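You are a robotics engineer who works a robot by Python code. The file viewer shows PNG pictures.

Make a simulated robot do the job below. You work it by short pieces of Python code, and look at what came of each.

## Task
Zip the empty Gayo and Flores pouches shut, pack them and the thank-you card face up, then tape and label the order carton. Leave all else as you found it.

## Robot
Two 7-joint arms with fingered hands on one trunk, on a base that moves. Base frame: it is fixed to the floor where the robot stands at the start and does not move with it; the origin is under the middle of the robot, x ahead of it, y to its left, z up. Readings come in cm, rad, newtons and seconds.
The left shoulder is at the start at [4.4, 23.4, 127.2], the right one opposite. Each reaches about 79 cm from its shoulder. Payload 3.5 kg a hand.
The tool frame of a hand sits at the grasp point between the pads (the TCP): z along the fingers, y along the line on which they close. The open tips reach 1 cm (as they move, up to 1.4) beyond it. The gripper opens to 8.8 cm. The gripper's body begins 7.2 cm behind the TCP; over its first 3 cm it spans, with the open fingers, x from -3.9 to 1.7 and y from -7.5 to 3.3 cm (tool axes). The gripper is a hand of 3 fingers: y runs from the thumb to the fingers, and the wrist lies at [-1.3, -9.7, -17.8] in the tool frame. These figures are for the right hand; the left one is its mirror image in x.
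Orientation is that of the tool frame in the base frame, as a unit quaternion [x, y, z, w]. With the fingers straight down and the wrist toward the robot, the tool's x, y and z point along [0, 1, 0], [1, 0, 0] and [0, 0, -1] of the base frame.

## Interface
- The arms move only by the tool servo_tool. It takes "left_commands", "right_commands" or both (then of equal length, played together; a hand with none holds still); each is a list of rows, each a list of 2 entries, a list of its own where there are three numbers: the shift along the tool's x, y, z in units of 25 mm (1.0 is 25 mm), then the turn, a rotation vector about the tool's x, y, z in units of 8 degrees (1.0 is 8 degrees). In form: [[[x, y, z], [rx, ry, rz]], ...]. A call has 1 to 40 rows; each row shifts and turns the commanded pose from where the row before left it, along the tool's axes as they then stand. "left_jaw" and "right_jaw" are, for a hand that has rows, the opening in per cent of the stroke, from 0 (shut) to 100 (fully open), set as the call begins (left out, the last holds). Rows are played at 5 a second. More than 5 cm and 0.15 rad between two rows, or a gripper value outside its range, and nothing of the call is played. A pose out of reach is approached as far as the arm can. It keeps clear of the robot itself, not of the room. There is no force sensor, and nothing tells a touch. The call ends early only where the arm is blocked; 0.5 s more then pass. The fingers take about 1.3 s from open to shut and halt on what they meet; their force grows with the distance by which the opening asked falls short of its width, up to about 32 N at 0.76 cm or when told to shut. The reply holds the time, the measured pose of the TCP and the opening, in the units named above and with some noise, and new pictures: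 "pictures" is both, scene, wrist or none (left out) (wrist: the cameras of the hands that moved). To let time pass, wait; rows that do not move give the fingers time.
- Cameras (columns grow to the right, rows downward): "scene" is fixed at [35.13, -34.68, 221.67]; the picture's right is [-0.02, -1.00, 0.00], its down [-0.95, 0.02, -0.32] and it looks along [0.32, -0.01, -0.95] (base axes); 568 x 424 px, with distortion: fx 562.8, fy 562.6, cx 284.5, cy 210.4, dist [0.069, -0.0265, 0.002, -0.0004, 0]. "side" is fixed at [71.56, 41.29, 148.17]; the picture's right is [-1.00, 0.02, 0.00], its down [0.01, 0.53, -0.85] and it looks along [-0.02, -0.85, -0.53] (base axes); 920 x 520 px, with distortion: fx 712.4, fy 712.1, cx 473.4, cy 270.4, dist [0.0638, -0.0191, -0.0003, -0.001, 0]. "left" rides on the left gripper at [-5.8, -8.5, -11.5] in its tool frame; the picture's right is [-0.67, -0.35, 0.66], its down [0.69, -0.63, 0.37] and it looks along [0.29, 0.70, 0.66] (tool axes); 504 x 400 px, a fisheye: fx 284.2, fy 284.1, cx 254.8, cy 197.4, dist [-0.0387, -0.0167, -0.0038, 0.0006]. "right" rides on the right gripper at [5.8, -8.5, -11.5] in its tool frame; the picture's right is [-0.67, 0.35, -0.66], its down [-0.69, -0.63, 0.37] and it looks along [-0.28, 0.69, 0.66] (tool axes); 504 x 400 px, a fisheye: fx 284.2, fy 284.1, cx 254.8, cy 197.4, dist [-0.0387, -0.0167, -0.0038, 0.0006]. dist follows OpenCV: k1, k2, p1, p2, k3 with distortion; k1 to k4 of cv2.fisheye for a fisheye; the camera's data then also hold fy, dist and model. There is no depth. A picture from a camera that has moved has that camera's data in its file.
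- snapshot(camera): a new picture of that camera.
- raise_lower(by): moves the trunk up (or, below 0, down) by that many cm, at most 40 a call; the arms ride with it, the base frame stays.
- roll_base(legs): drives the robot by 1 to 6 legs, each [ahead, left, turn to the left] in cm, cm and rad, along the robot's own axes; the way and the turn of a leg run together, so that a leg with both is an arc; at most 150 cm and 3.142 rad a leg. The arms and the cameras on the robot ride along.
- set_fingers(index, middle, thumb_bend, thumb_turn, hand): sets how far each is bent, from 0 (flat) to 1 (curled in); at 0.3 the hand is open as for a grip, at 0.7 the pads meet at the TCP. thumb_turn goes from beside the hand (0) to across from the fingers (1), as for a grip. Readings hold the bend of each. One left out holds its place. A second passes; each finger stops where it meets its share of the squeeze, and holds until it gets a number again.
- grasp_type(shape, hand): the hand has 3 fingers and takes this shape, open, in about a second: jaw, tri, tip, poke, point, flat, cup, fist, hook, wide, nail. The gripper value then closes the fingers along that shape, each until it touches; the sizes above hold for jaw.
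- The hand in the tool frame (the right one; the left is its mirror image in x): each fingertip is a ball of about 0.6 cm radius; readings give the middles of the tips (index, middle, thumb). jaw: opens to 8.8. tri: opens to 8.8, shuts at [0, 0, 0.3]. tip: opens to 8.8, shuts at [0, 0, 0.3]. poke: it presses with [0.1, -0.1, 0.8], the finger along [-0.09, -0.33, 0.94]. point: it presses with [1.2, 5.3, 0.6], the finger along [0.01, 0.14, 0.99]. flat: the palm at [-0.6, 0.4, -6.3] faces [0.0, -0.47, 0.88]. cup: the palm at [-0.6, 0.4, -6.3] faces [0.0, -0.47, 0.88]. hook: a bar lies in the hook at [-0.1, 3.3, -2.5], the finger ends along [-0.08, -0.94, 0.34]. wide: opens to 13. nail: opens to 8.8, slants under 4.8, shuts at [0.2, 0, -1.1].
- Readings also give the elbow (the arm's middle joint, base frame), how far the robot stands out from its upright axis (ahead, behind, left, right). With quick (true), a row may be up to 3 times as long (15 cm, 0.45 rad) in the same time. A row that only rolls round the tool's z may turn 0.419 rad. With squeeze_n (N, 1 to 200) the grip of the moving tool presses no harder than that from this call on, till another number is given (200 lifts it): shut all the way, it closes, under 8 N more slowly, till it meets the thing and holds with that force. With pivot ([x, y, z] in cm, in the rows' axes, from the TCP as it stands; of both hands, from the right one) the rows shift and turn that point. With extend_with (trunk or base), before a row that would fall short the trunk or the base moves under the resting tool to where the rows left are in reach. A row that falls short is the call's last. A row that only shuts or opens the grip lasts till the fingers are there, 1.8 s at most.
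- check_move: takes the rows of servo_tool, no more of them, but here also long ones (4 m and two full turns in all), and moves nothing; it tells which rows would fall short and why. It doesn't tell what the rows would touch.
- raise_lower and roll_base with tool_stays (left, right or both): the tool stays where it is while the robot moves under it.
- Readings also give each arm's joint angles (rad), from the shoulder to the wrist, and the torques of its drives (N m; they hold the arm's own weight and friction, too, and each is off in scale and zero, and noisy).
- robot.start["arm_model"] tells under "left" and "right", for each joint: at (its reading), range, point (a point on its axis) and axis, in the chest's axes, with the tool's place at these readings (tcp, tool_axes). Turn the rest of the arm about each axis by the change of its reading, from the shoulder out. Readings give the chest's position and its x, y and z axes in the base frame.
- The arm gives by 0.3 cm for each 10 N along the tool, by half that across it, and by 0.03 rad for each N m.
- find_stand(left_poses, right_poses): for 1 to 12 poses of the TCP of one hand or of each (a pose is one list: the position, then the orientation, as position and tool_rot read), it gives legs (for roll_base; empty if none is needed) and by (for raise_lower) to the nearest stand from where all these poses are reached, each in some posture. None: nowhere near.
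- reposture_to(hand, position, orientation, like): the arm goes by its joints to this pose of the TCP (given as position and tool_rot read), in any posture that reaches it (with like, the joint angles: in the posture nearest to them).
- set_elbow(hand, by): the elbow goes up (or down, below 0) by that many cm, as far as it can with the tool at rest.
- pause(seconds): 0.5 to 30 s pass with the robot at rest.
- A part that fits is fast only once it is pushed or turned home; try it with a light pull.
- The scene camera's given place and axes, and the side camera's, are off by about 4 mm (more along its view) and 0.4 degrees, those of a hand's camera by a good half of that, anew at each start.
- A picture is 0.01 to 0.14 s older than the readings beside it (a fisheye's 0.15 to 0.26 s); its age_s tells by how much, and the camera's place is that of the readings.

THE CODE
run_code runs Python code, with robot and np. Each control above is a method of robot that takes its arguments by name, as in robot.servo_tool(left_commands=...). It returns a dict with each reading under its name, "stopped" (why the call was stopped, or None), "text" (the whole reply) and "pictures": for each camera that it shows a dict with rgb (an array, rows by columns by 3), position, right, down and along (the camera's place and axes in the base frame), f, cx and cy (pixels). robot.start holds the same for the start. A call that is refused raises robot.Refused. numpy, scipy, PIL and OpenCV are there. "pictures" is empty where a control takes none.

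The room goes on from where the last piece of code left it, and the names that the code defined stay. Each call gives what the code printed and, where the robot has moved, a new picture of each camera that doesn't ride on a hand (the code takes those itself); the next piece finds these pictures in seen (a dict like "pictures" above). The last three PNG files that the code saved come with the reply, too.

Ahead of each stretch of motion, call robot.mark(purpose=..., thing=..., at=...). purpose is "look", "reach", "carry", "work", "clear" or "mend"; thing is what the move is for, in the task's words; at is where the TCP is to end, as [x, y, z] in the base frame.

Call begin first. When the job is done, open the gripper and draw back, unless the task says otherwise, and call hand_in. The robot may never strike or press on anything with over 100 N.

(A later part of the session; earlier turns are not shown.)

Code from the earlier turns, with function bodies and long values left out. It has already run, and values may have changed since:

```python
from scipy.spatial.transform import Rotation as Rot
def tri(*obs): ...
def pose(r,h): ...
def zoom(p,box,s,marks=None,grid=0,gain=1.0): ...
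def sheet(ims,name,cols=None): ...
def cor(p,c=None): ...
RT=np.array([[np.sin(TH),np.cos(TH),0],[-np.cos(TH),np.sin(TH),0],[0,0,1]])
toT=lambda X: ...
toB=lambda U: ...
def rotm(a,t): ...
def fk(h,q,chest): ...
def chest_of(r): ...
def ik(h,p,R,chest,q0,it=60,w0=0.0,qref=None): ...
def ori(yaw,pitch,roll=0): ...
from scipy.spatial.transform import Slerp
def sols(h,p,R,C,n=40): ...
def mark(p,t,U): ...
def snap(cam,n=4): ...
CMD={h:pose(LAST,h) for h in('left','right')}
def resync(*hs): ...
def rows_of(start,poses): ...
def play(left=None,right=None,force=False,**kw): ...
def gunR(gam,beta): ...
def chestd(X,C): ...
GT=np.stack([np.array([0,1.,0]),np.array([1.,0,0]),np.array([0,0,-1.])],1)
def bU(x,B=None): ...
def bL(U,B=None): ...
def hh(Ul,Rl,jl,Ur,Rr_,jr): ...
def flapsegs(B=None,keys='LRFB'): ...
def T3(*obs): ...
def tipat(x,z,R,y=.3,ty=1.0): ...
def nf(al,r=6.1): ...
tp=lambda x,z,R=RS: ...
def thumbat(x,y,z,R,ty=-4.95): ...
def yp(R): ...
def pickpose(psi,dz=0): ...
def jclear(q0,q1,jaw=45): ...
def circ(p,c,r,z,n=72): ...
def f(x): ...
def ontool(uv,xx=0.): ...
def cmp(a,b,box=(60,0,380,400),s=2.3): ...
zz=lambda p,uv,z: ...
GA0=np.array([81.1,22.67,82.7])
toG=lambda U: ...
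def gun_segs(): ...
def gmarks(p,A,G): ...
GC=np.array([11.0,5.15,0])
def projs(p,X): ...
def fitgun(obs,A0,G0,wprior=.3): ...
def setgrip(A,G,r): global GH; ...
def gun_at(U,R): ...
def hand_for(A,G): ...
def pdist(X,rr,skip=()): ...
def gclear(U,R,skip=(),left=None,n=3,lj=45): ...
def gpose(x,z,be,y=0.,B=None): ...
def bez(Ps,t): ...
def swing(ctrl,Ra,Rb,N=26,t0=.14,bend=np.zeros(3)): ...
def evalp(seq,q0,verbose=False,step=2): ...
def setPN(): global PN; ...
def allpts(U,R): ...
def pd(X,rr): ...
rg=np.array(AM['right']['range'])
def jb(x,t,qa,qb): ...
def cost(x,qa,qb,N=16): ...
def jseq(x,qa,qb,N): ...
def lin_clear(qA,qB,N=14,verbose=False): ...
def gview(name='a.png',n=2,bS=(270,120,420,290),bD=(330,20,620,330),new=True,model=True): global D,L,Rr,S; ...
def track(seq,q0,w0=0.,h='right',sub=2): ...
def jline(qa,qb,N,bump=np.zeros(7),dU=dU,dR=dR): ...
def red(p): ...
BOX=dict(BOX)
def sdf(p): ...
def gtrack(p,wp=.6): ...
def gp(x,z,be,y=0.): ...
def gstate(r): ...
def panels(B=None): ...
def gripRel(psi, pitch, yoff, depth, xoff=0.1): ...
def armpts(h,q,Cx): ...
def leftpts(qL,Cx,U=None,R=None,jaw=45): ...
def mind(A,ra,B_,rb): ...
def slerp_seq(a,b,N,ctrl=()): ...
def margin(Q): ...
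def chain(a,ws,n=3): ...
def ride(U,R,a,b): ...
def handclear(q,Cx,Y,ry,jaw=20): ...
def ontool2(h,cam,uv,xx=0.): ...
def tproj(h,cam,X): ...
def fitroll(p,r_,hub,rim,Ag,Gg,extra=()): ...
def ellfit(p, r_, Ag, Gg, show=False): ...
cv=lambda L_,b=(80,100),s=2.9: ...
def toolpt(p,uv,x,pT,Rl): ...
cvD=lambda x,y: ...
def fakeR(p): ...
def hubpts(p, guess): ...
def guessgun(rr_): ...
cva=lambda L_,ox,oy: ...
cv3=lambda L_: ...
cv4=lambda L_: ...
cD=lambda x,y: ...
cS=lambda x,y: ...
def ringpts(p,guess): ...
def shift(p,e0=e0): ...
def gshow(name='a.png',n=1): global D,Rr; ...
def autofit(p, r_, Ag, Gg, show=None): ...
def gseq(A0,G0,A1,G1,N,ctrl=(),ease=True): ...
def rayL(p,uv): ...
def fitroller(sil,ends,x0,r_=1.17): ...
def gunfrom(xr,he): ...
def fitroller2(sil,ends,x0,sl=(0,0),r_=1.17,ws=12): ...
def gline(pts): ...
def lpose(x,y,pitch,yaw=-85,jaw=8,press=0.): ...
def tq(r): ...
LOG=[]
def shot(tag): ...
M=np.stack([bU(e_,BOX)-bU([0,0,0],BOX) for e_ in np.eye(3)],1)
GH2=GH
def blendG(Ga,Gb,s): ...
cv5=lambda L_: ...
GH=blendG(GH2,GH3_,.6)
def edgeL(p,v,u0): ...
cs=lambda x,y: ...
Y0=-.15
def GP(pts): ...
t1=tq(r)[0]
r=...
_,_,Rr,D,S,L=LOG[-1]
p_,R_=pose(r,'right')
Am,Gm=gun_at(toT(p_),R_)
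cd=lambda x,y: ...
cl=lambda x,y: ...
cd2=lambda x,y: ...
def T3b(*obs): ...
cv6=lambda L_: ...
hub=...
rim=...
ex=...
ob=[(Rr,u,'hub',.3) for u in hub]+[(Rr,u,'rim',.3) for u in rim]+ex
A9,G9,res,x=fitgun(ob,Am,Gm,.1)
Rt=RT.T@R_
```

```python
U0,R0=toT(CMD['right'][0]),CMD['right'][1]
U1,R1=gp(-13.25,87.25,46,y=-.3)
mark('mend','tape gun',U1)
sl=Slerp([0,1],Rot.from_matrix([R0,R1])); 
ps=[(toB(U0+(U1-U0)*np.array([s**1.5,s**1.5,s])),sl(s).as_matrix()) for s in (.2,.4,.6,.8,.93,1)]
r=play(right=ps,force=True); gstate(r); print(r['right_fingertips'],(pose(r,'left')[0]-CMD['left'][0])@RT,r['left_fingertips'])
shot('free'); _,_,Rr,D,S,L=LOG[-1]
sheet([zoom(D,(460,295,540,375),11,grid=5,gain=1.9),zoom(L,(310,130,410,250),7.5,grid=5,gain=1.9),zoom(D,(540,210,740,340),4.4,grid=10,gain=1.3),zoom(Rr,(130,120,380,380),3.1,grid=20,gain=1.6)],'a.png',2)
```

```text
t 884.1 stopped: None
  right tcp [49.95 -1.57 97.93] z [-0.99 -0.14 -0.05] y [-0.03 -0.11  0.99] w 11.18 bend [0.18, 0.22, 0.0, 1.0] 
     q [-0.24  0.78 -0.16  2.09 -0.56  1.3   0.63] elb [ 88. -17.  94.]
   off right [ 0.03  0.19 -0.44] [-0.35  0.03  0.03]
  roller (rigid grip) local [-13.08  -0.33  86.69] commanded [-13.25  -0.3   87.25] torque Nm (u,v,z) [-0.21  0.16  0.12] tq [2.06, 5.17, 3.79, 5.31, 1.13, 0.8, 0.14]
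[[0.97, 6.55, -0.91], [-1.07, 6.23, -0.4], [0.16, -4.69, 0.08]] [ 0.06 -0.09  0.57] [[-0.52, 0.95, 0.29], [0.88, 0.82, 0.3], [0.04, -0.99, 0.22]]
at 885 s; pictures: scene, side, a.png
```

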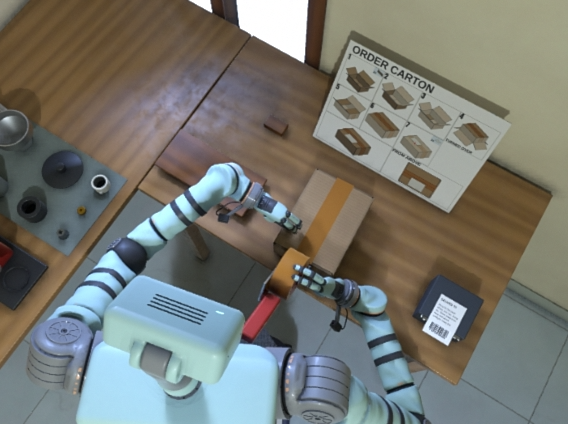

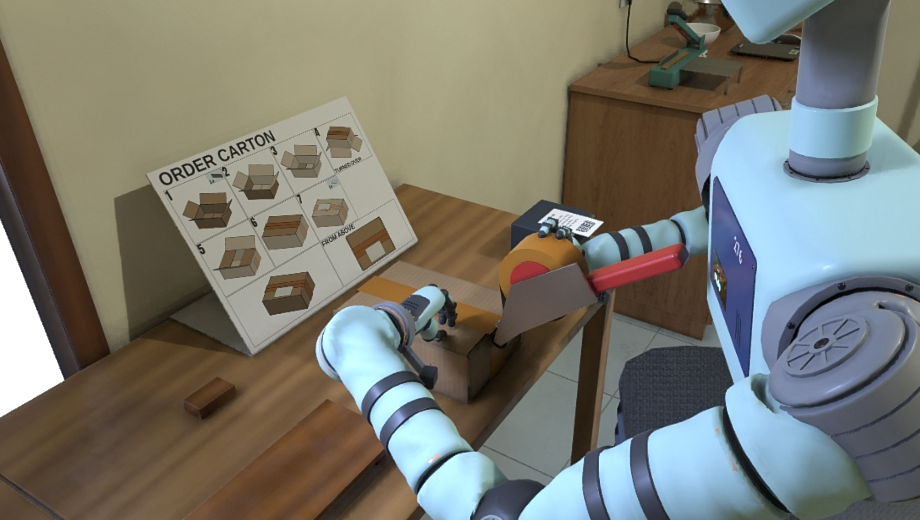

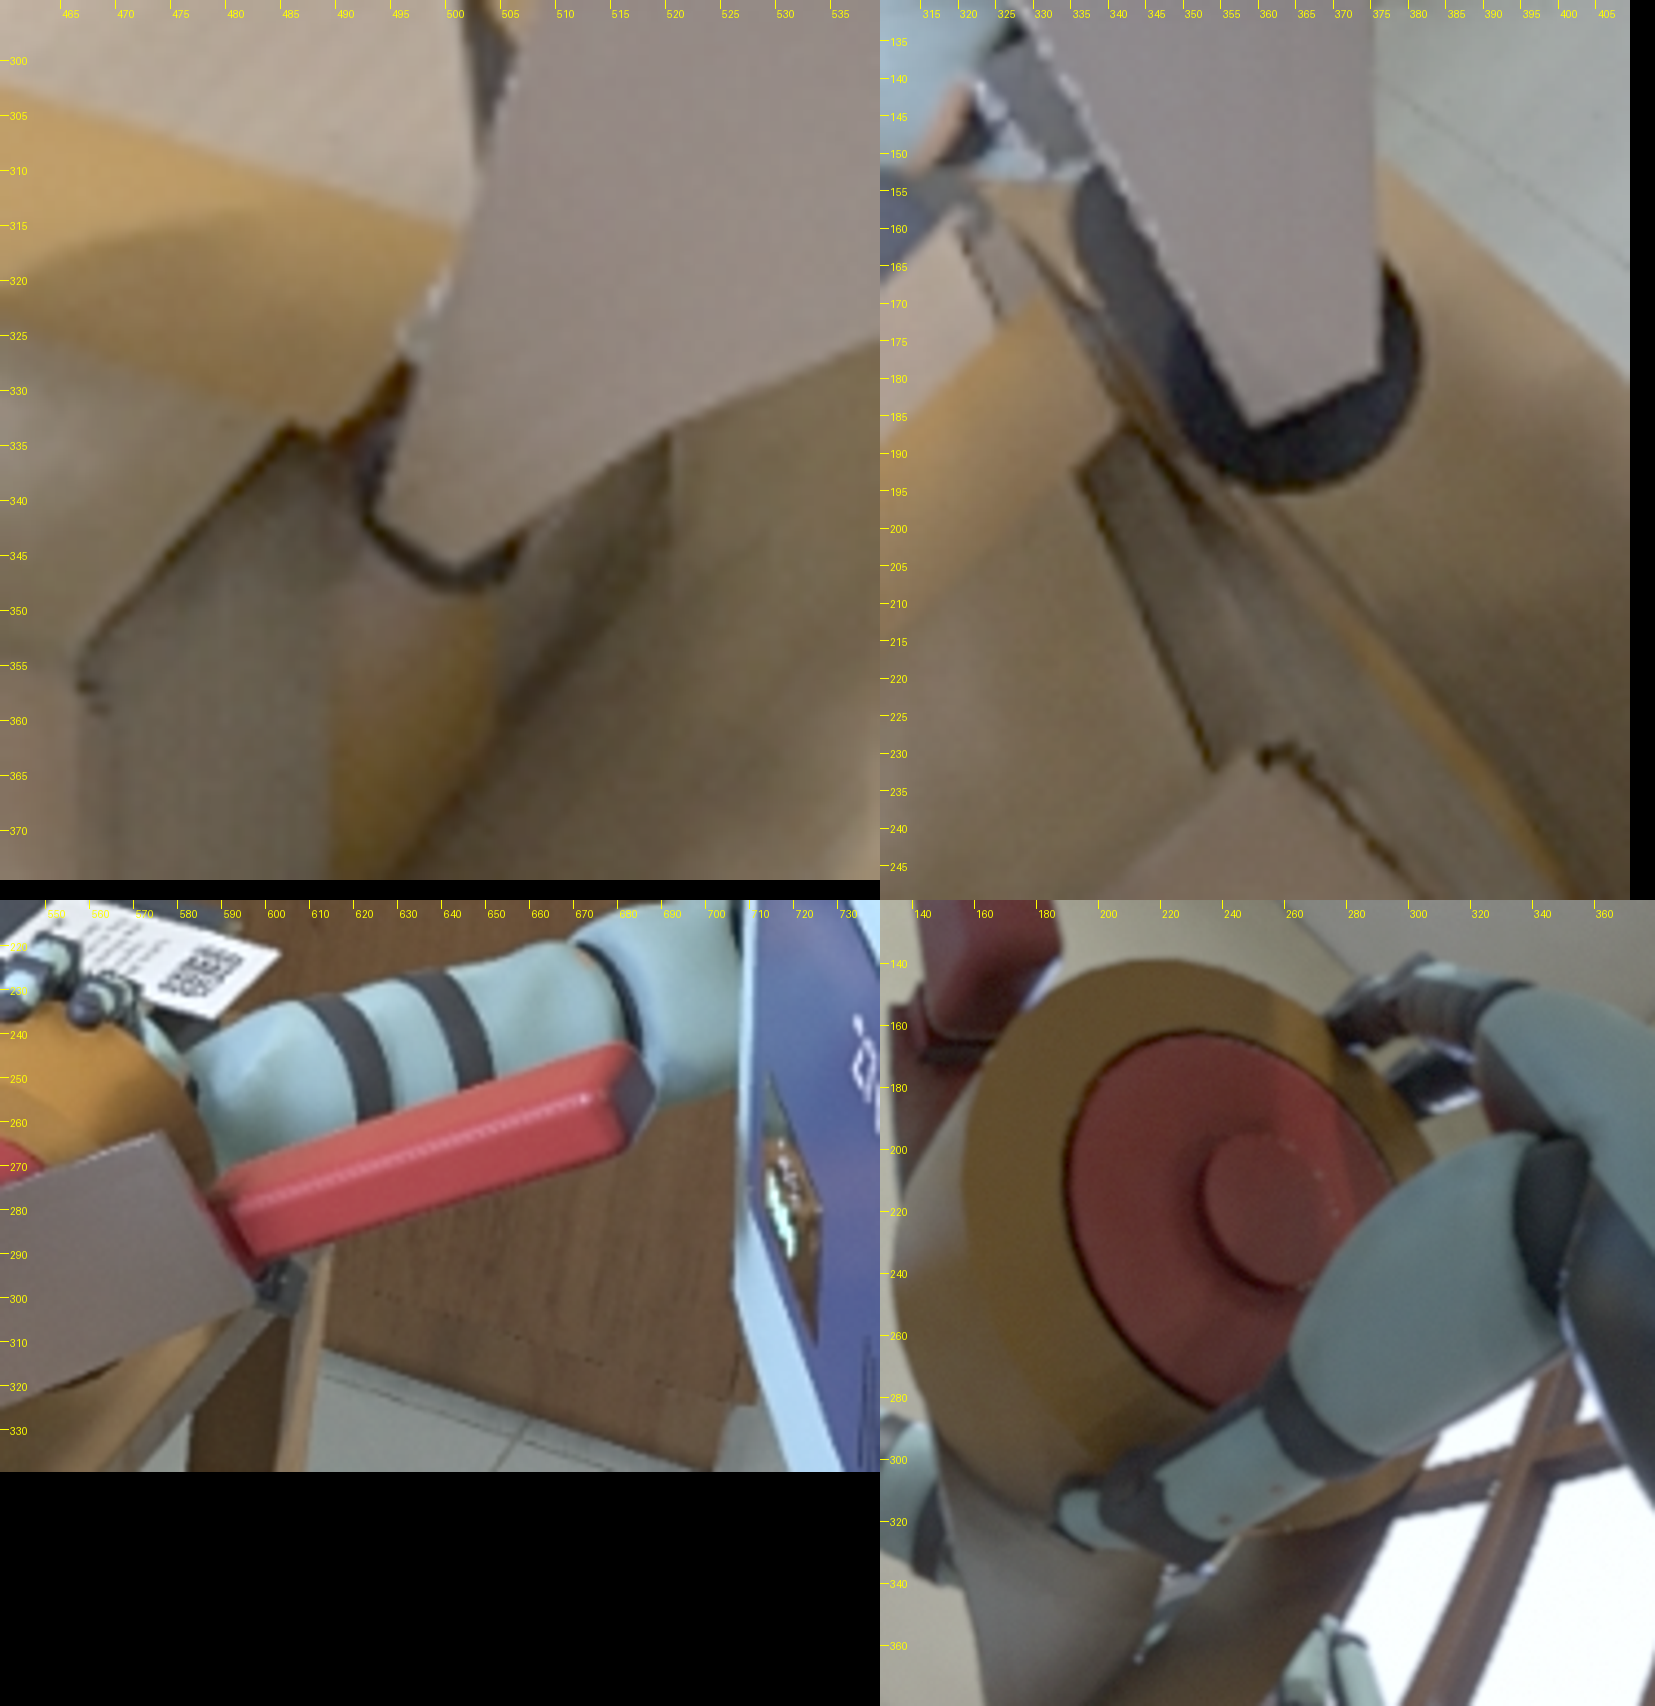

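```python
resync('right'); ORg=np.zeros(3); ROFF=np.zeros(3)
p_,R_=pose(r,'right'); Am,Gm=gun_at(toT(p_),R_)
cd2=lambda x,y:(540+(x+.5)/4.4-.5,210+(y-900+.5)/4.4-.5); cv6=lambda L_:[(130+(x-880+.5)/3.1-.5,120+(y-900+.5)/3.1-.5) for x,y in L_]
print('end cap centre',T3b((D,cd(455,495)),(L,cl(1288,360))))
print('plate tip a',T3b((D,cd(373,513)),(L,cl(1254,430))),'b',T3b((D,cd(457,567)),(L,cl(1383,372))))
print('tape at flap end L',T3b((D,cd(292,422)),(L,cl(1074,470))),'tape corner L',T3b((D,cd(328,442)),(L,cl(1127,418))))
print('blade ends',T3b((D,cd(402,335)),(L,cl(1075,178))))
hub=hubpts(Rr,cv6([(1066,1185),(1076,1118),(1105,1068),(1150,1038),(1205,1030),(1265,1048),(1330,1095),(1390,1180),(1085,1270),(1135,1350),(1212,1408)]))
rim=cv6([(963,1185),(975,1090),(1015,1025),(1080,976),(1155,959),(1235,972),(1310,1006),(1415,1125),(980,1300),(1030,1400),(1085,1455),(1300,1528),(1380,1500)])
Af,Gf=fitroll(Rr,r,hub,rim,Am,Gm)
ex=[(D,cd2(162,1130),'pc2',1.5),(D,cd2(256,1305),'pc1',1.5),(D,cd2(635,1095),(29.3,.55,0),2),(D,cd(455,495),'rb',4),(L,cl(1288,360),'rb',1.5)]
ob=[(Rr,u,'hub',.3) for u in hub]+[(Rr,u,'rim',.3) for u in rim]+ex
A9,G9,res,x=fitgun(ob,Am,Gm,.1); print(bL(A9),res)
Rt=RT.T@R_; print('turn in the hand, tool axes (deg)',np.degrees(Rot.from_matrix(Rt.T@G9@GH2[1].T).as_rotvec()).round(1))
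print('centre in tool: model',(GH[0]+GH[1]@(GC+[0,0,-1.3])).round(2),'now',((A9+G9@(GC+[0,0,-1.3])-toT(p_))@Rt).round(2))
print('gun axes in carton frame\n',(M.T@G9).round(3),'blade',bL(A9+G9@[1.4,2.5,2.4]),bL(A9+G9@[1.4,2.5,-2.4]))
sheet([zoom(L,(330,160,420,270),8,grid=5,gain=2.2),zoom(D,(470,315,530,390),12,grid=5,gain=2.2)],'b.png',2)
```

```text
end cap centre (array([-12.47,   1.48,  87.42]), [0.0, 0.1])
plate tip a (array([-11.89,   2.56,  87.6 ]), [0.0, 0.0]) b (array([-13.05,   2.42,  87.11]), [0.0, 0.0])
tape at flap end L (array([-10.51,   2.27,  88.32]), [0.1, 0.1]) tape corner L (array([-11.18,   2.51,  88.42]), [0.1, 0.2])
blade ends (array([-12.17,   2.29,  90.23]), [0.7, 1.5])
face centre [ 0.56  0.74 -0.93] axis [-0.1   0.02  0.99] rim at thumb [ 0.55 -4.56 -0.83] at fingers [ 0.57  6.04 -1.04] rms 1.13
[-12.49  -0.76  87.6 ] [-1.1 -0.6 -0.   0.8  1.2  1.6  1.5  1.9 -1.5 -1.5 -0.8 -1.3 -0.9  0.1  0.8  1.2  1.4  1.1  1.8 -2.2 -2.6 -2.2 -0.2  0.8  0.2  0.1  1.5 -3.8 -2.6  4.5 -1.4  2.8  1.8 -0.9]
turn in the hand, tool axes (deg) [ 3.1 -3.7 -5.6]
centre in tool: model [-0.12  0.24 -0.31] now [ 0.5   0.75 -0.38]
gun axes in carton frame
 [[-0.77  0.64 -0.03]
 [ 0.    0.05  1.  ]
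 [ 0.64  0.77 -0.04]] blade [-12.04   1.77  90.31] [-11.89  -3.02  90.51]
at 885 s; pictures: b.png
```

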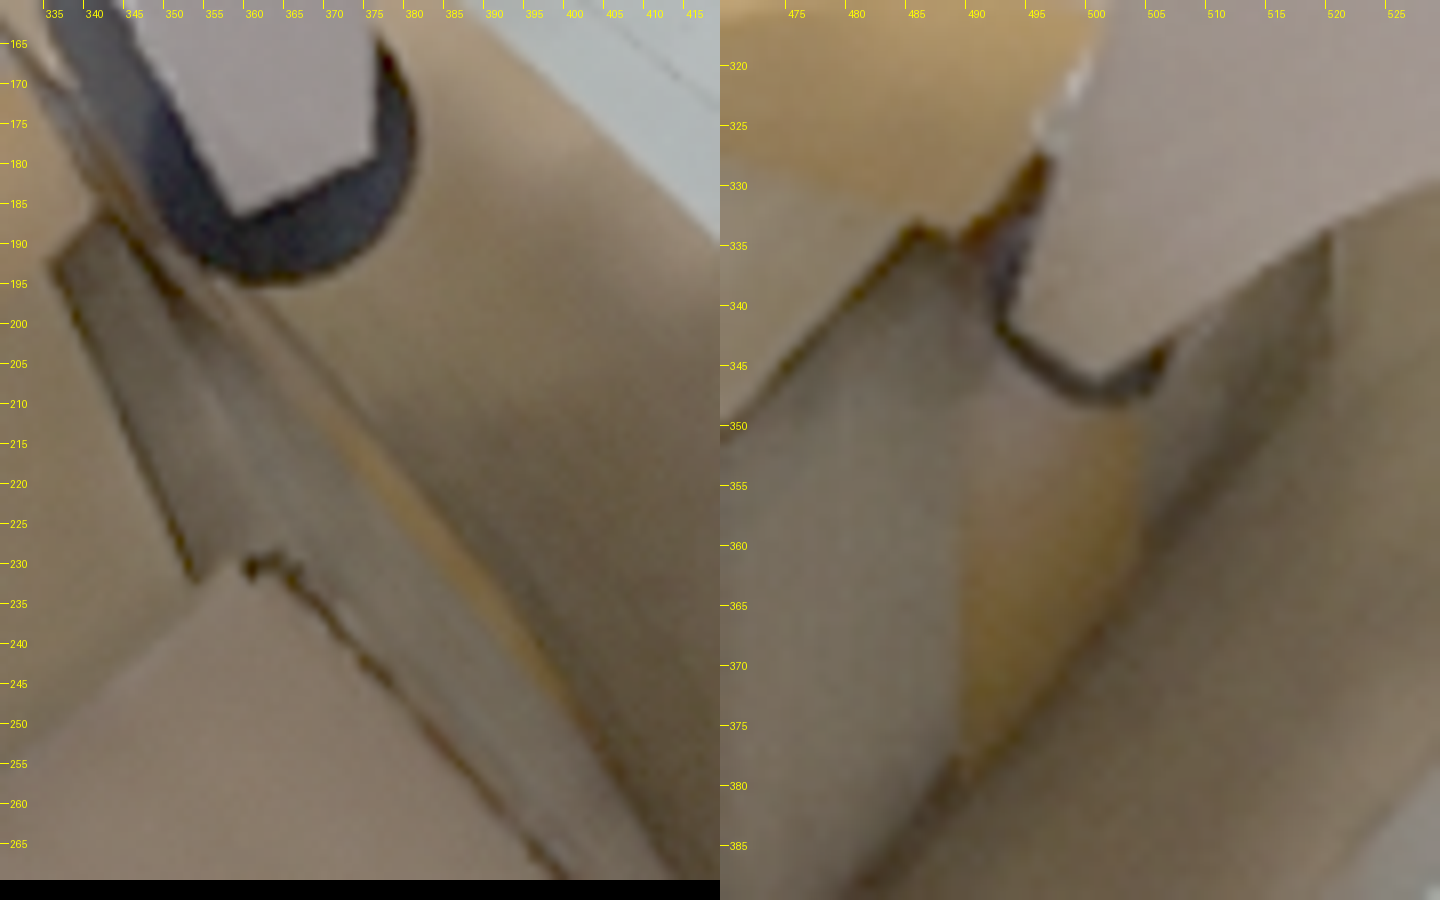

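```python
setgrip(A9+M@[0,-.1,-.1],G9,r); GH4=GH
LEAN=0.
def gp2(x,z,be,y=-.1,lean=None):
    G,_=gunR(BOX['gam'],be); G=Rot.from_rotvec(M[:,0]*np.radians(-(LEAN if lean is None else lean))).as_matrix()@G
    U,R=hand_for(bU([x,y,z],BOX),G); return U-ORg,R
C=chest_of(r); q0=np.array(r['right_joint angles'])
for lean in (0,2,4):
    for x in [(-12.8,83.0,44),(-12.2,83.0,44),(-12.5,83.0,65)]:
        U,R=gp2(*x,lean=lean); print(lean,x,gclear(U,R,n=3,skip=('fL','fR','fB','fF','wL','wR','wB','wF'),lj=8),(U+RT.T@R@[-1.3,-9.7,-17.8]).round(1),bL(gun_at(U,R)[0]+gun_at(U,R)[1]@[29,0,0]).round(1))
print('wrist now',toT(p_+R_@[-1.3,-9.7,-17.8]))
```

```text
0 (-12.8, 83.0, 44) {'table': (-0.5, 62), 'chest': (np.float64(4.9), 41), 'left': (5.1, (16, 4))} [67.   2.5 84.1] [-33.7  -0.1 103.1]
0 (-12.2, 83.0, 44) {'table': (-0.5, 62), 'left': (4.6, (16, 4)), 'chest': (np.float64(5.5), 41)} [67.   3.1 84.1] [-33.1  -0.1 103.1]
0 (-12.5, 83.0, 65) {'table': (-0.5, 62), 'left': (1.7, (16, 4)), 'disp': (7.1, 62)} [67.   3.3 84.2] [-24.8  -0.1 109.3]
2 (-12.8, 83.0, 44) {'table': (0.1, 62), 'left': (4.9, (16, 4)), 'chest': (np.float64(5.2), 41)} [66.9  2.5 84.8] [-33.7   0.6 103.1]
2 (-12.2, 83.0, 44) {'table': (0.1, 62), 'left': (4.4, (16, 4)), 'chest': (np.float64(5.8), 41)} [66.9  3.1 84.8] [-33.1   0.6 103.1]
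2 (-12.5, 83.0, 65) {'table': (0.2, 62), 'left': (1.4, (16, 4)), 'disp': (7.0, 62)} [66.9  3.3 84.8] [-24.8   0.8 109.3]
4 (-12.8, 83.0, 44) {'table': (0.7, 62), 'left': (4.8, (16, 4)), 'chest': (np.float64(5.5), 41)} [66.9  2.5 85.4] [-33.7   1.3 103.1]
4 (-12.2, 83.0, 44) {'table': (0.7, 62), 'left': (4.2, (16, 4)), 'chest': (np.float64(6.1), 41)} [66.9  3.1 85.4] [-33.1   1.3 103.1]
4 (-12.5, 83.0, 65) {'table': (0.8, 62), 'left': (1.1, (14, 4)), 'disp': (7.0, 62)} [66.9  3.3 85.5] [-24.8   1.7 109.2]
wrist now [67.69  3.31 89.33]
at 885 s; pictures: none, as the robot has not moved
```

```python
def GP(pts): return [(toB(U),R) for U,R in (gp2(*x) for x in gline(pts))]
def lead(U,R,ss):
    U0,R0=CMD['right']; sl=Slerp([0,1],Rot.from_matrix([R0,R])); return [(U0+(toB(U)-U0)*s,sl(s).as_matrix()) for s in ss]
LEAN=4.
mark('work','tape on the order carton',gp2(-12.0,83.4,44)[0])
r=play(right=lead(*gp2(-12.85,87.0,44),(.4,1))+GP([(-12.85,87.0,44,0),(-12.85,85.6,44,2)]),force=True,quiet=True); gstate(r); print(r['right_fingertips'])
La=snap('left',1)
if not r['stopped'] and abs(tq(r)[0])<.5 and r['right_joint torques'][3]>2:
    r=play(right=GP([(-12.85,85.6,44,0),(-12.85,83.8,44,2),(-12.8,83.4,44,1)]),force=True,quiet=True); gstate(r); print(r['right_fingertips'])
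    Lb=snap('left',1); Db=snap('side',1)
    if not r['stopped'] and r['right_joint torques'][3]>2:
        r=play(right=GP([(-12.8,83.4,44,0),(-12.3,83.4,44,1),(-11.8,83.45,44,2)]),force=True); gstate(r); print(r['right_fingertips'])
shot('bottom'); _,_,Rr,D,S,L=LOG[-1]
sheet([zoom(x,(320,130,450,270),4.6,grid=10,gain=2.0) for x in (La,Lb,L)]+[zoom(x,(465,305,545,390),7.4,grid=10,gain=2.0) for x in (Db,D)]+[zoom(Rr,(130,120,380,380),2.4,grid=20,gain=1.6)],'a.png',3)
```

```text
roller (rigid grip) local [-12.86   0.04  85.58] commanded [-12.85  -0.1   85.6 ] torque Nm (u,v,z) [-0.15  0.13 -0.02] tq [2.13, 5.36, 3.56, 5.47, 1.04, 0.85, 0.15]
[[0.97, 6.61, -1.04], [-1.08, 6.36, -0.46], [-0.03, -4.57, 0.11]]
  roller (rigid grip) local [-12.85   0.01  83.34] commanded [-12.8  -0.1  83.4] torque Nm (u,v,z) [-0.16  0.18 -0.12] tq [2.28, 5.04, 3.27, 5.43, 1.05, 0.9, 0.16]
[[1.02, 6.79, -1.04], [-1.06, 6.53, -0.5], [0.15, -4.35, 0.13]]
t 888.9 stopped: None
  right tcp [48.77 -0.23 94.08] z [-0.99 -0.11 -0.07] y [-0.07 -0.03  1.  ] w 11.53 bend [0.13, 0.19, 0.0, 1.0] 
     q [-0.21  0.73 -0.23  1.98 -0.56  1.28  0.61] elb [ 87. -16.  92.]
   off right [ 0.06 -0.1  -0.11] [-0.59  0.19 -0.22]
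  roller (rigid grip) local [-12.01  -0.14  83.3 ] commanded [-11.8   -0.1   83.45] torque Nm (u,v,z) [-0.34  0.11 -0.13] tq [2.48, 5.35, 4.15, 5.17, 1.14, 0.5, -0.05]
[[1.02, 6.97, -1.25], [-1.11, 6.59, -0.57], [0.32, -4.43, 0.12]]
at 889 s; pictures: scene, side, a.png
```

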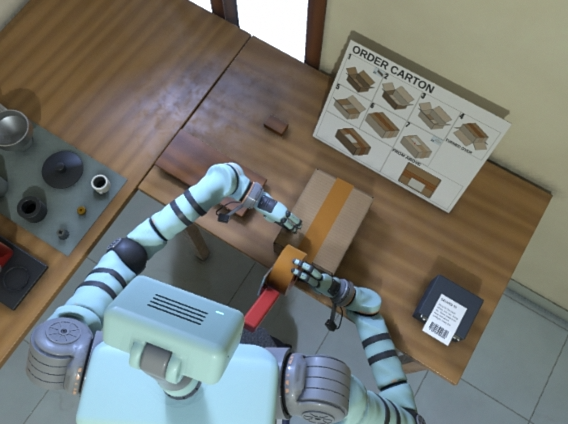

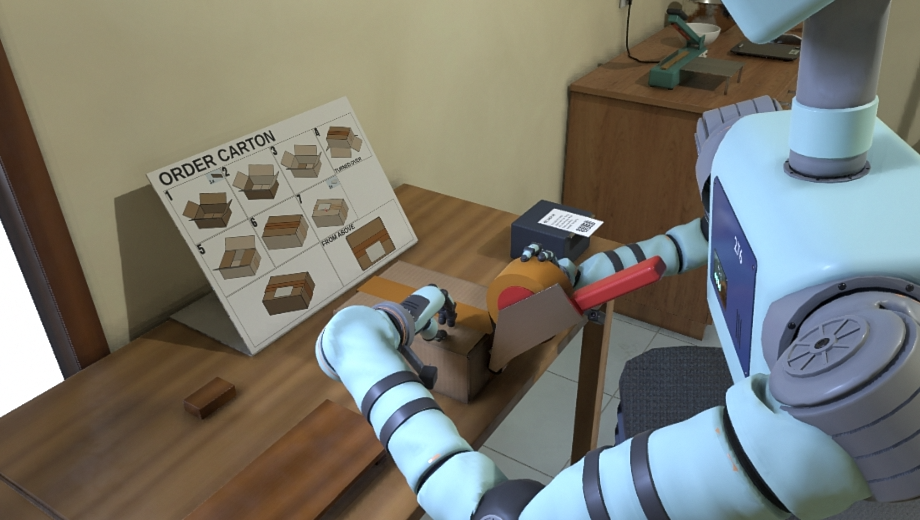

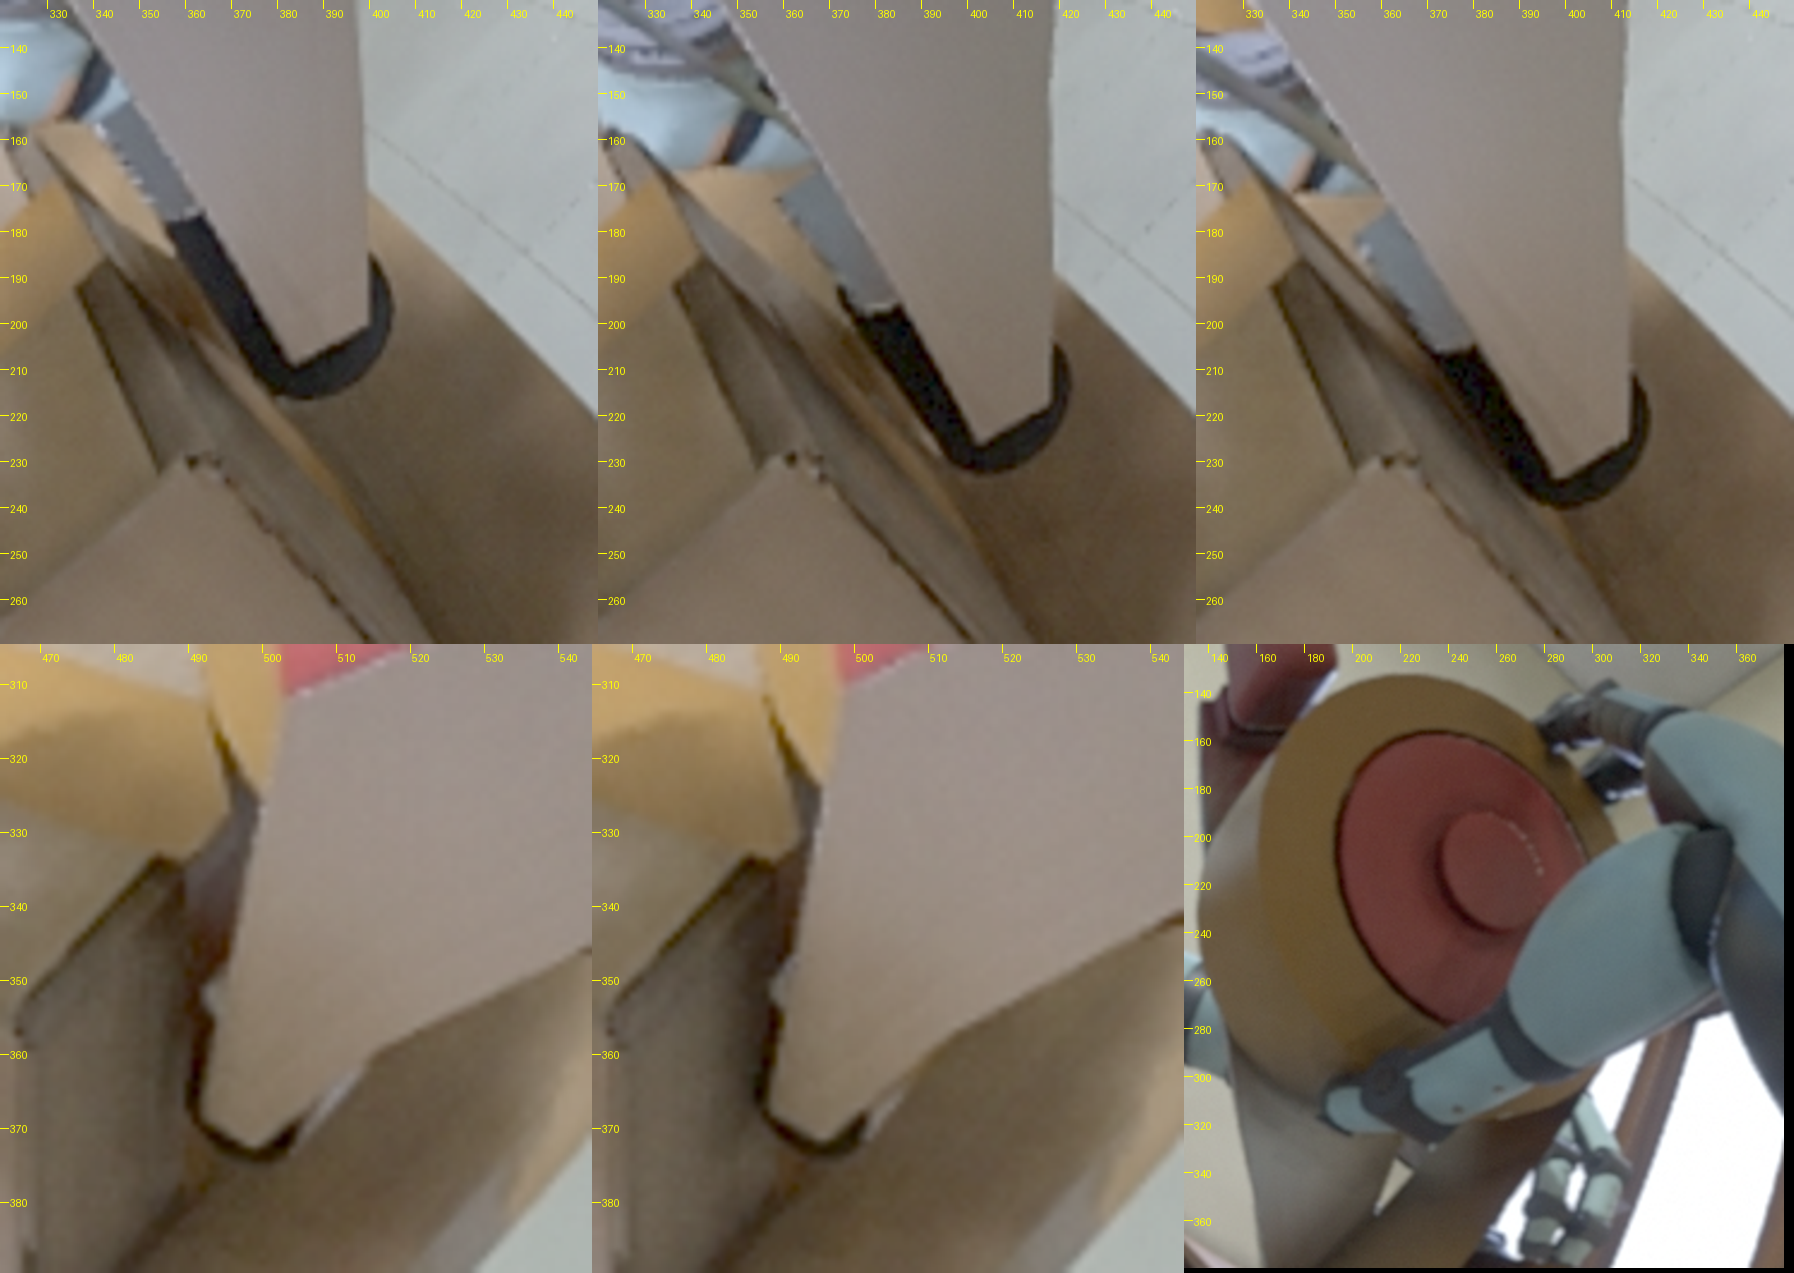

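```python
p_,R_=pose(r,'right'); Am,Gm=gun_at(toT(p_),R_)
print('end cap',T3b((D,(496.1,366.6)),(L,(401.3,223.5))),'model',bL(Am+Gm@[0,0,2.5]))
sheet([zoom(LOG[k][4],(255,235,345,315),7,grid=10,gain=1.2) for k in (-4,-2,-1)]+[zoom(LOG[k][3],b,7,grid=10,gain=1.2) for k,b in ((-4,(480,185,570,265)),(-2,(500,205,590,285)),(-1,(490,230,580,310)))],'a.png',3)
zoom(Rr,(130,110,380,370),3.5,grid=20,gain=1.6).save('b.png')
print([x[0] for x in LOG],[x[1]['time_s'] for x in LOG]); print(GA0,GT)
```

```text
end cap (array([-12.37,   2.54,  83.32]), [0.4, 0.8]) model [-12.     2.35  83.13]
['edge', 'top', 'near', 'wall', 'free', 'bottom'] [863.3, 866.7, 876.7, 881.7, 884.1, 888.9]
[81.1  22.67 82.7 ] [[ 0.  1.  0.]
 [ 1.  0.  0.]
 [ 0.  0. -1.]]
at 889 s; pictures: a.png, b.png
```

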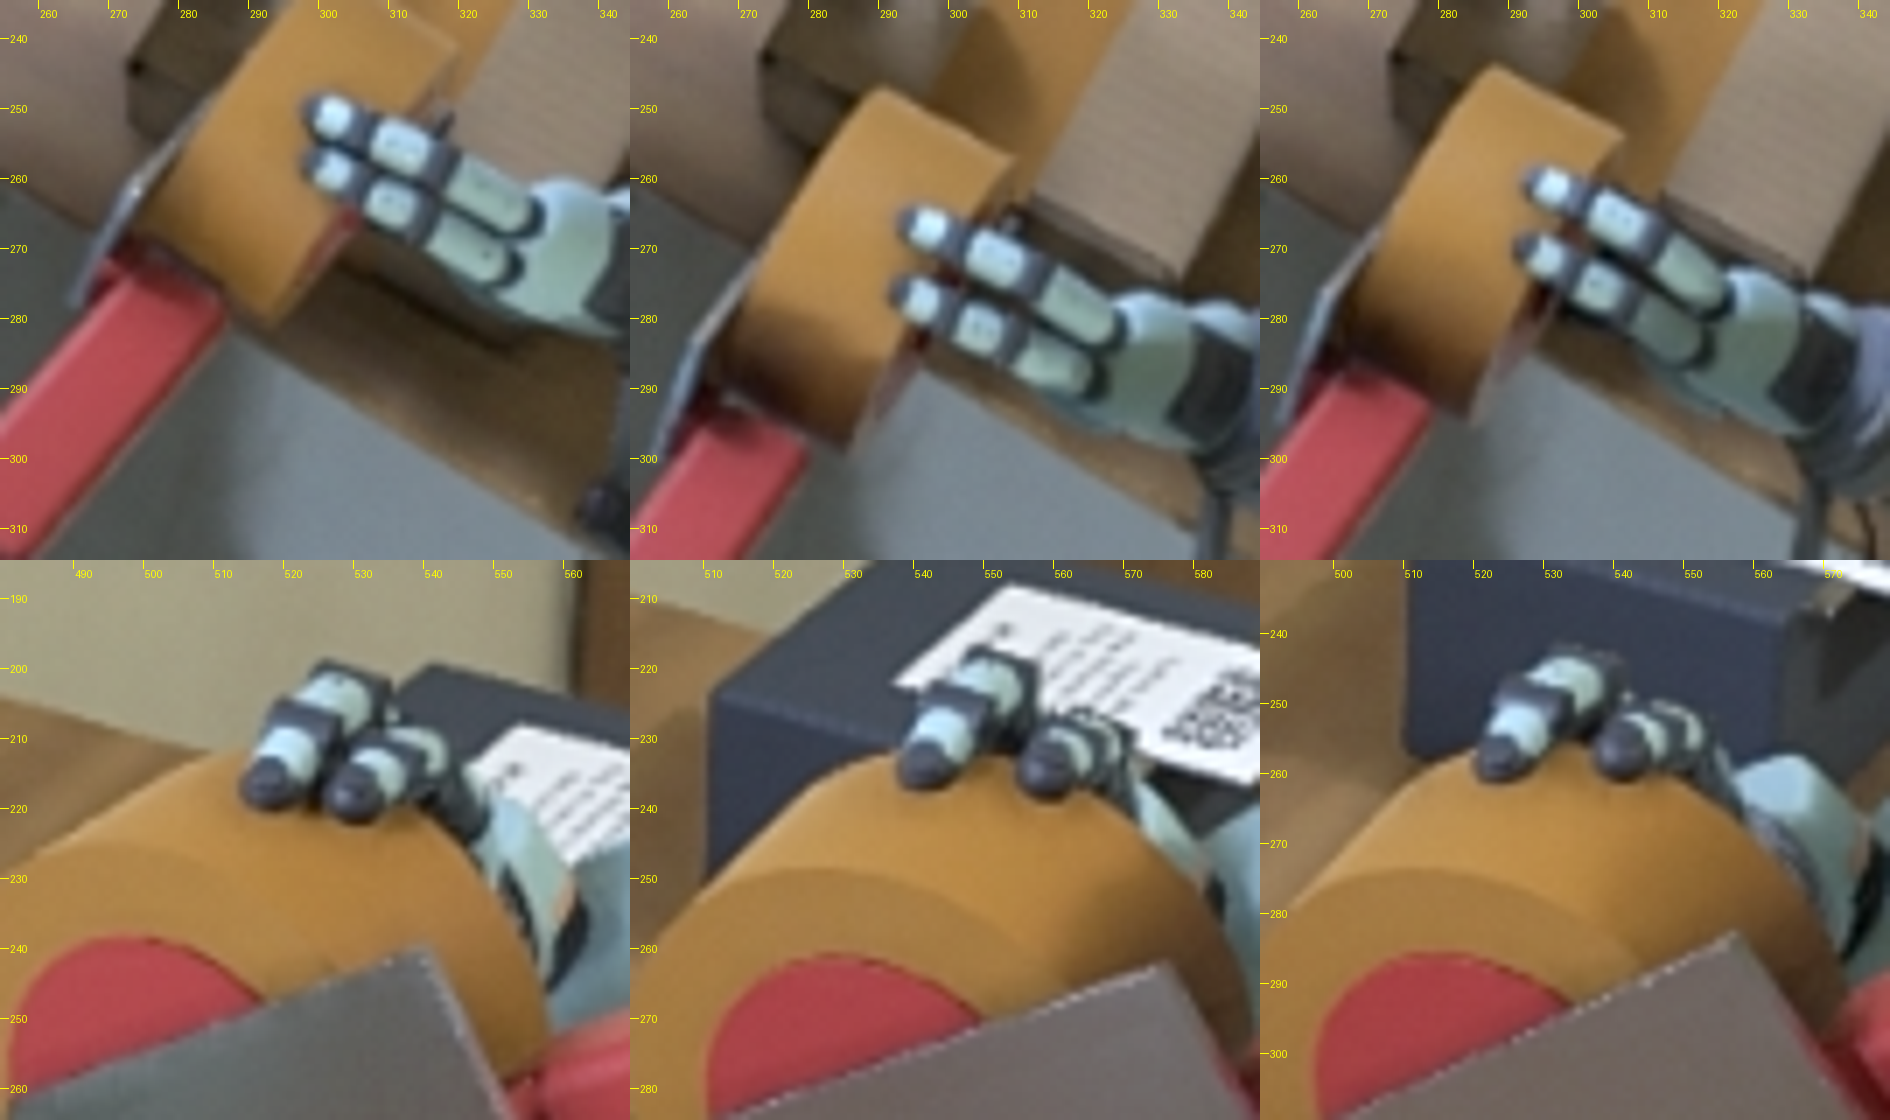

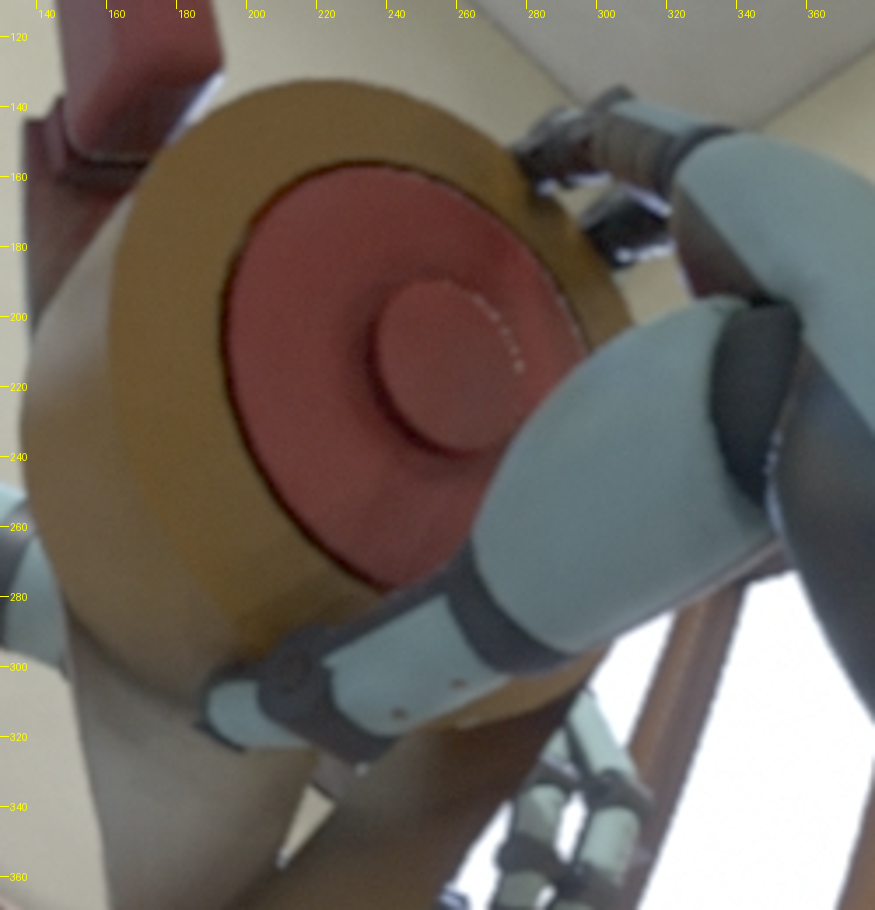

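```python
cut=[(-12.55,83.3,45.5,-.2,4.5),(-12.8,82.6,50,-.4,5.5),(-12.7,82.3,56,-.5,6),(-12.55,82.3,62,-.5,6),(-12.38,82.3,66,-.5,6),(-12.25,82.3,68,-.5,6)]
back=[(-12.8,82.5,66,-.5,6),(-13.9,83.0,62,-.5,6),(-14.5,83.4,60,-.5,6)]
cutp=[gp2(*x) for x in cut]; backp=[gp2(*x) for x in back]
for (U,R) in cutp+backp:
    A,G=gun_at(U,R); print(bL(A+G@[1.4,2.5,0]).round(2),gclear(U,R,n=3,skip=('fL','fR','fB','fF','wL','wR','wB','wF'),lj=8))
# rest on the carton
Gs=rotm([0,0,1],np.radians(100))@GT; Gs=Gs; As=bU([0,0,91.3],BOX)+[0,.3,0]-Gs@np.array([12.3,3.6,0]); print(Gs,As,yp(hand_for(As,Gs)[1]))
Ab,Gb=gun_at(*backp[-1]); c0=Ab+Gb@GC; c1=As+Gs@GC
def cseq(c0,G0,c1,G1,N,ctrl,rotend=.85):
    sl=Slerp([0,1],Rot.from_matrix([G0,G1])); o=[]
    for k in range(1,N+1):
        t=k/N; s=.5*t+.5*(3*t*t-2*t**3); u=min(t/rotend,1); u=.75*u+.25*(3*u*u-2*u**3); G=sl(u).as_matrix(); o.append(hand_for(bez([c0,*ctrl,c1],s)-G@GC,G))
    return o
rest=cseq(c0,Gb,c1+[0,0,.9],Gs,14,(c0+[0,0,11],c1+[0,-2,6]),.9)+[hand_for(As+[0,0,.3],Gs),hand_for(As,Gs)]
wst,Q=track(cutp+backp+rest,q0); print(wst,margin(Q),Q[-1])
ULa=np.array([24,2,99.]); RLa=ori(-80,55)
for k,((U,R),q) in enumerate(zip(rest,Q[10:])):
    A,G=gun_at(U,R); print(k,bL(A).round(1),gclear(U,R,n=3,left=(ULa,RLa),lj=8),gclear(U,R,n=20,lj=8)['left'][0],q.round(2))
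ps=[(toB(U),R) for U,R in cutp+backp+rest]; print(np.abs(np.array(rows_of(CMD['right'],ps))).reshape(-1,2,3).__pow__(2).sum(2).__pow__(.5).max(0)*[2.5,np.radians(8)])
qL=np.array(r['left_joint angles']); print(ik('left',toB(ULa),RLa,C,qL)[:2])
```

```text
[-11.75   0.02  86.04] {'table': (1.2, 62), 'left': (4.3, (16, 4)), 'chest': (np.float64(6.2), 41)}
[-11.78  -0.14  85.27] {'table': (0.9, 62), 'left': (3.7, (16, 4)), 'disp': (6.9, 62)}
[-11.41  -0.23  84.84] {'table': (0.7, 62), 'left': (2.6, (14, 4)), 'disp': (6.8, 62)}
[-11.    -0.25  84.7 ] {'table': (0.7, 62), 'left': (1.4, (14, 4)), 'disp': (6.7, 62)}
[-10.67  -0.26  84.58] {'table': (0.7, 62), 'left': (0.7, (14, 4)), 'disp': (6.7, 62)}
[-10.46  -0.27  84.52] {'left': (0.4, (14, 4)), 'table': (0.7, 62), 'disp': (6.7, 62)}
[-11.09  -0.26  84.78] {'table': (0.9, 62), 'left': (1.0, (14, 4)), 'disp': (6.7, 62)}
[-12.35  -0.25  85.4 ] {'table': (1.4, 62), 'left': (2.6, (14, 4)), 'disp': (6.9, 62)}
[-13.03  -0.24  85.85] {'table': (1.8, 62), 'left': (3.5, (16, 4)), 'disp': (7.0, 62)}
[[-0.98 -0.17  0.  ]
 [-0.17  0.98  0.  ]
 [ 0.    0.   -1.  ]] [61.16 14.39 91.3 ] (np.float64(56.2), np.float64(89.9))
10.284986212965999 [0.78 0.7  0.59 0.08 0.53 1.47 0.03] [ 0.44  1.14 -0.23  2.08 -2.33  1.4   2.97]
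0 [-14.7  -1.6  84.9] {'wL': (1.9, 45), 'fL': (2.0, 46), 'fF': (2.0, 46)} 3.6 [-0.31  0.81 -0.18  2.15 -0.37  0.92  0.93]
1 [-14.6  -2.9  86.6] {'fF': (1.7, 45), 'fB': (1.7, 45), 'wL': (1.8, 45)} 3.9 [-0.34  0.9  -0.13  2.26 -0.32  0.75  1.04]
2 [-14.2  -4.3  88.3] {'fF': (1.8, 45), 'wL': (1.9, 2), 'fL': (1.9, 2)} 4.1 [-0.36  1.01 -0.06  2.35 -0.26  0.57  1.16]
3 [-13.4  -5.7  89.8] {'fF': (1.2, 2), 'wL': (1.4, 2), 'fL': (1.4, 2)} 4.2 [-0.37  1.15  0.01  2.41 -0.2   0.41  1.29]
4 [-12.2  -7.2  91.1] {'fF': (1.0, 2), 'wL': (1.3, 2), 'fL': (1.3, 2)} 4.1 [-0.37  1.31  0.08  2.43 -0.13  0.28  1.41]
5 [-10.7  -8.5  92. ] {'wF': (1.5, 2), 'fF': (1.5, 2), 'wL': (1.8, 2)} 3.8 [-0.36  1.48  0.12  2.42 -0.06  0.18  1.51]
6 [-8.9 -9.7 92.6] {'wF': (2.0, 2), 'fF': (2.0, 2), 'fL': (2.5, 2)} 2.8 [-0.32  1.65  0.11  2.39  0.01  0.11  1.6 ]
7 [ -7.1 -10.8  92.9] {'wF': (2.7, 2), 'fF': (2.7, 2), 'fL': (3.2, 2)} 1.4 [-0.1   1.82 -0.11  2.34  0.07  0.07  1.68]
8 [ -5.4 -11.6  93. ] {'wF': (3.4, 2), 'fF': (3.4, 2), 'fL': (3.9, 2)} -0.5 [ 1.48  1.86 -1.73  2.34 -1.12  0.07  2.87]
9 [ -4.  -12.2  93.1] {'fF': (3.4, 47), 'wF': (3.5, 45), 'fL': (3.7, 47)} -1.4 [ 1.75  1.79 -1.97  2.27 -1.61  0.2   2.97]
10 [ -2.8 -12.5  93.1] {'fF': (2.8, 47), 'wF': (2.9, 47), 'fL': (3.2, 47)} -2.7 [ 1.57  1.73 -1.73  2.22 -1.76  0.38  2.97]
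11 [ -2.1 -12.7  93.1] {'wF': (2.4, 47), 'fF': (2.4, 47), 'fL': (2.8, 47)} -3.7 [ 1.31  1.66 -1.39  2.17 -1.86  0.61  2.97]
12 [ -1.6 -12.7  92.9] {'wF': (1.9, 47), 'fF': (1.9, 47), 'fB': (1.9, 43)} -2.3 [ 0.95  1.57 -0.96  2.13 -1.96  0.84  2.97]
13 [ -1.2 -12.7  92.2] {'wF': (1.2, 47), 'fF': (1.2, 47), 'fB': (1.2, 43)} -1.6 [ 0.53  1.31 -0.39  2.09 -2.18  1.2   2.97]
14 [ -1.2 -12.7  91.6] {'wF': (0.6, 47), 'fF': (0.6, 47), 'fB': (0.6, 43)} -1.1 [ 0.45  1.15 -0.24  2.08 -2.31  1.38  2.97]
15 [ -1.2 -12.7  91.3] {'wF': (0.3, 47), 'fF': (0.3, 47), 'fB': (0.3, 43)} -0.8 [ 0.44  1.14 -0.23  2.08 -2.33  1.4   2.97]
[2.36 0.13]
(array([ 0.85,  0.63, -0.45,  1.66,  2.48, -1.58, -0.57]), np.float64(2.606224606161471e-06))
at 889 s; pictures: none, as the robot has not moved
```

```python
print(rg)
Uh,Rh=hand_for(GA0+[0,.6,0],GT); print(Uh,yp(Rh))
for m,q,e in sols('right',toB(Uh),Rh,C,30): print(round(m,2),q.round(2),e.round(0))
wst,Q=track(cutp+backp,q0); qb=Q[-1]; print(qb)
pb,Rb_,_,_=fk('right',qb,C); print(toT(pb)-backp[-1][0])
pf,Rf,_,_=fk('right',q0,C); print('fk error',toT(pf)-toT(p_),np.degrees(Rot.from_matrix(Rf@R_.T).as_rotvec()))
```

```text
[[-1.15  2.97]
 [-0.4   2.57]
 [-2.57  2.57]
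 [ 0.03  2.51]
 [-2.86  2.86]
 [-2.86  2.86]
 [-3.    3.  ]]
[86.14 33.48 83.48] (np.float64(-43.8), np.float64(89.9))
0.92 [ 0.76  1.64 -1.22  1.43  1.21 -0.91  1.98] [ 88.   1. 117.]
0.77 [ 0.64  0.37  1.06  1.43  0.17 -1.6   0.74] [68.  1. 92.]
0.47 [ 0.85  1.65 -1.33  1.43 -2.39  0.88 -1.61] [ 88.   1. 117.]
0.07 [ 0.31  0.71  0.54  1.41  2.79  1.66 -2.87] [80. -3. 94.]
[-0.27  0.74 -0.22  2.05 -0.42  1.09  0.84]
[ 0.  0. -0.]
fk error [ 1.07 -1.69  4.01] [-1.26 -4.79  2.24]
at 889 s; pictures: none, as the robot has not moved
```

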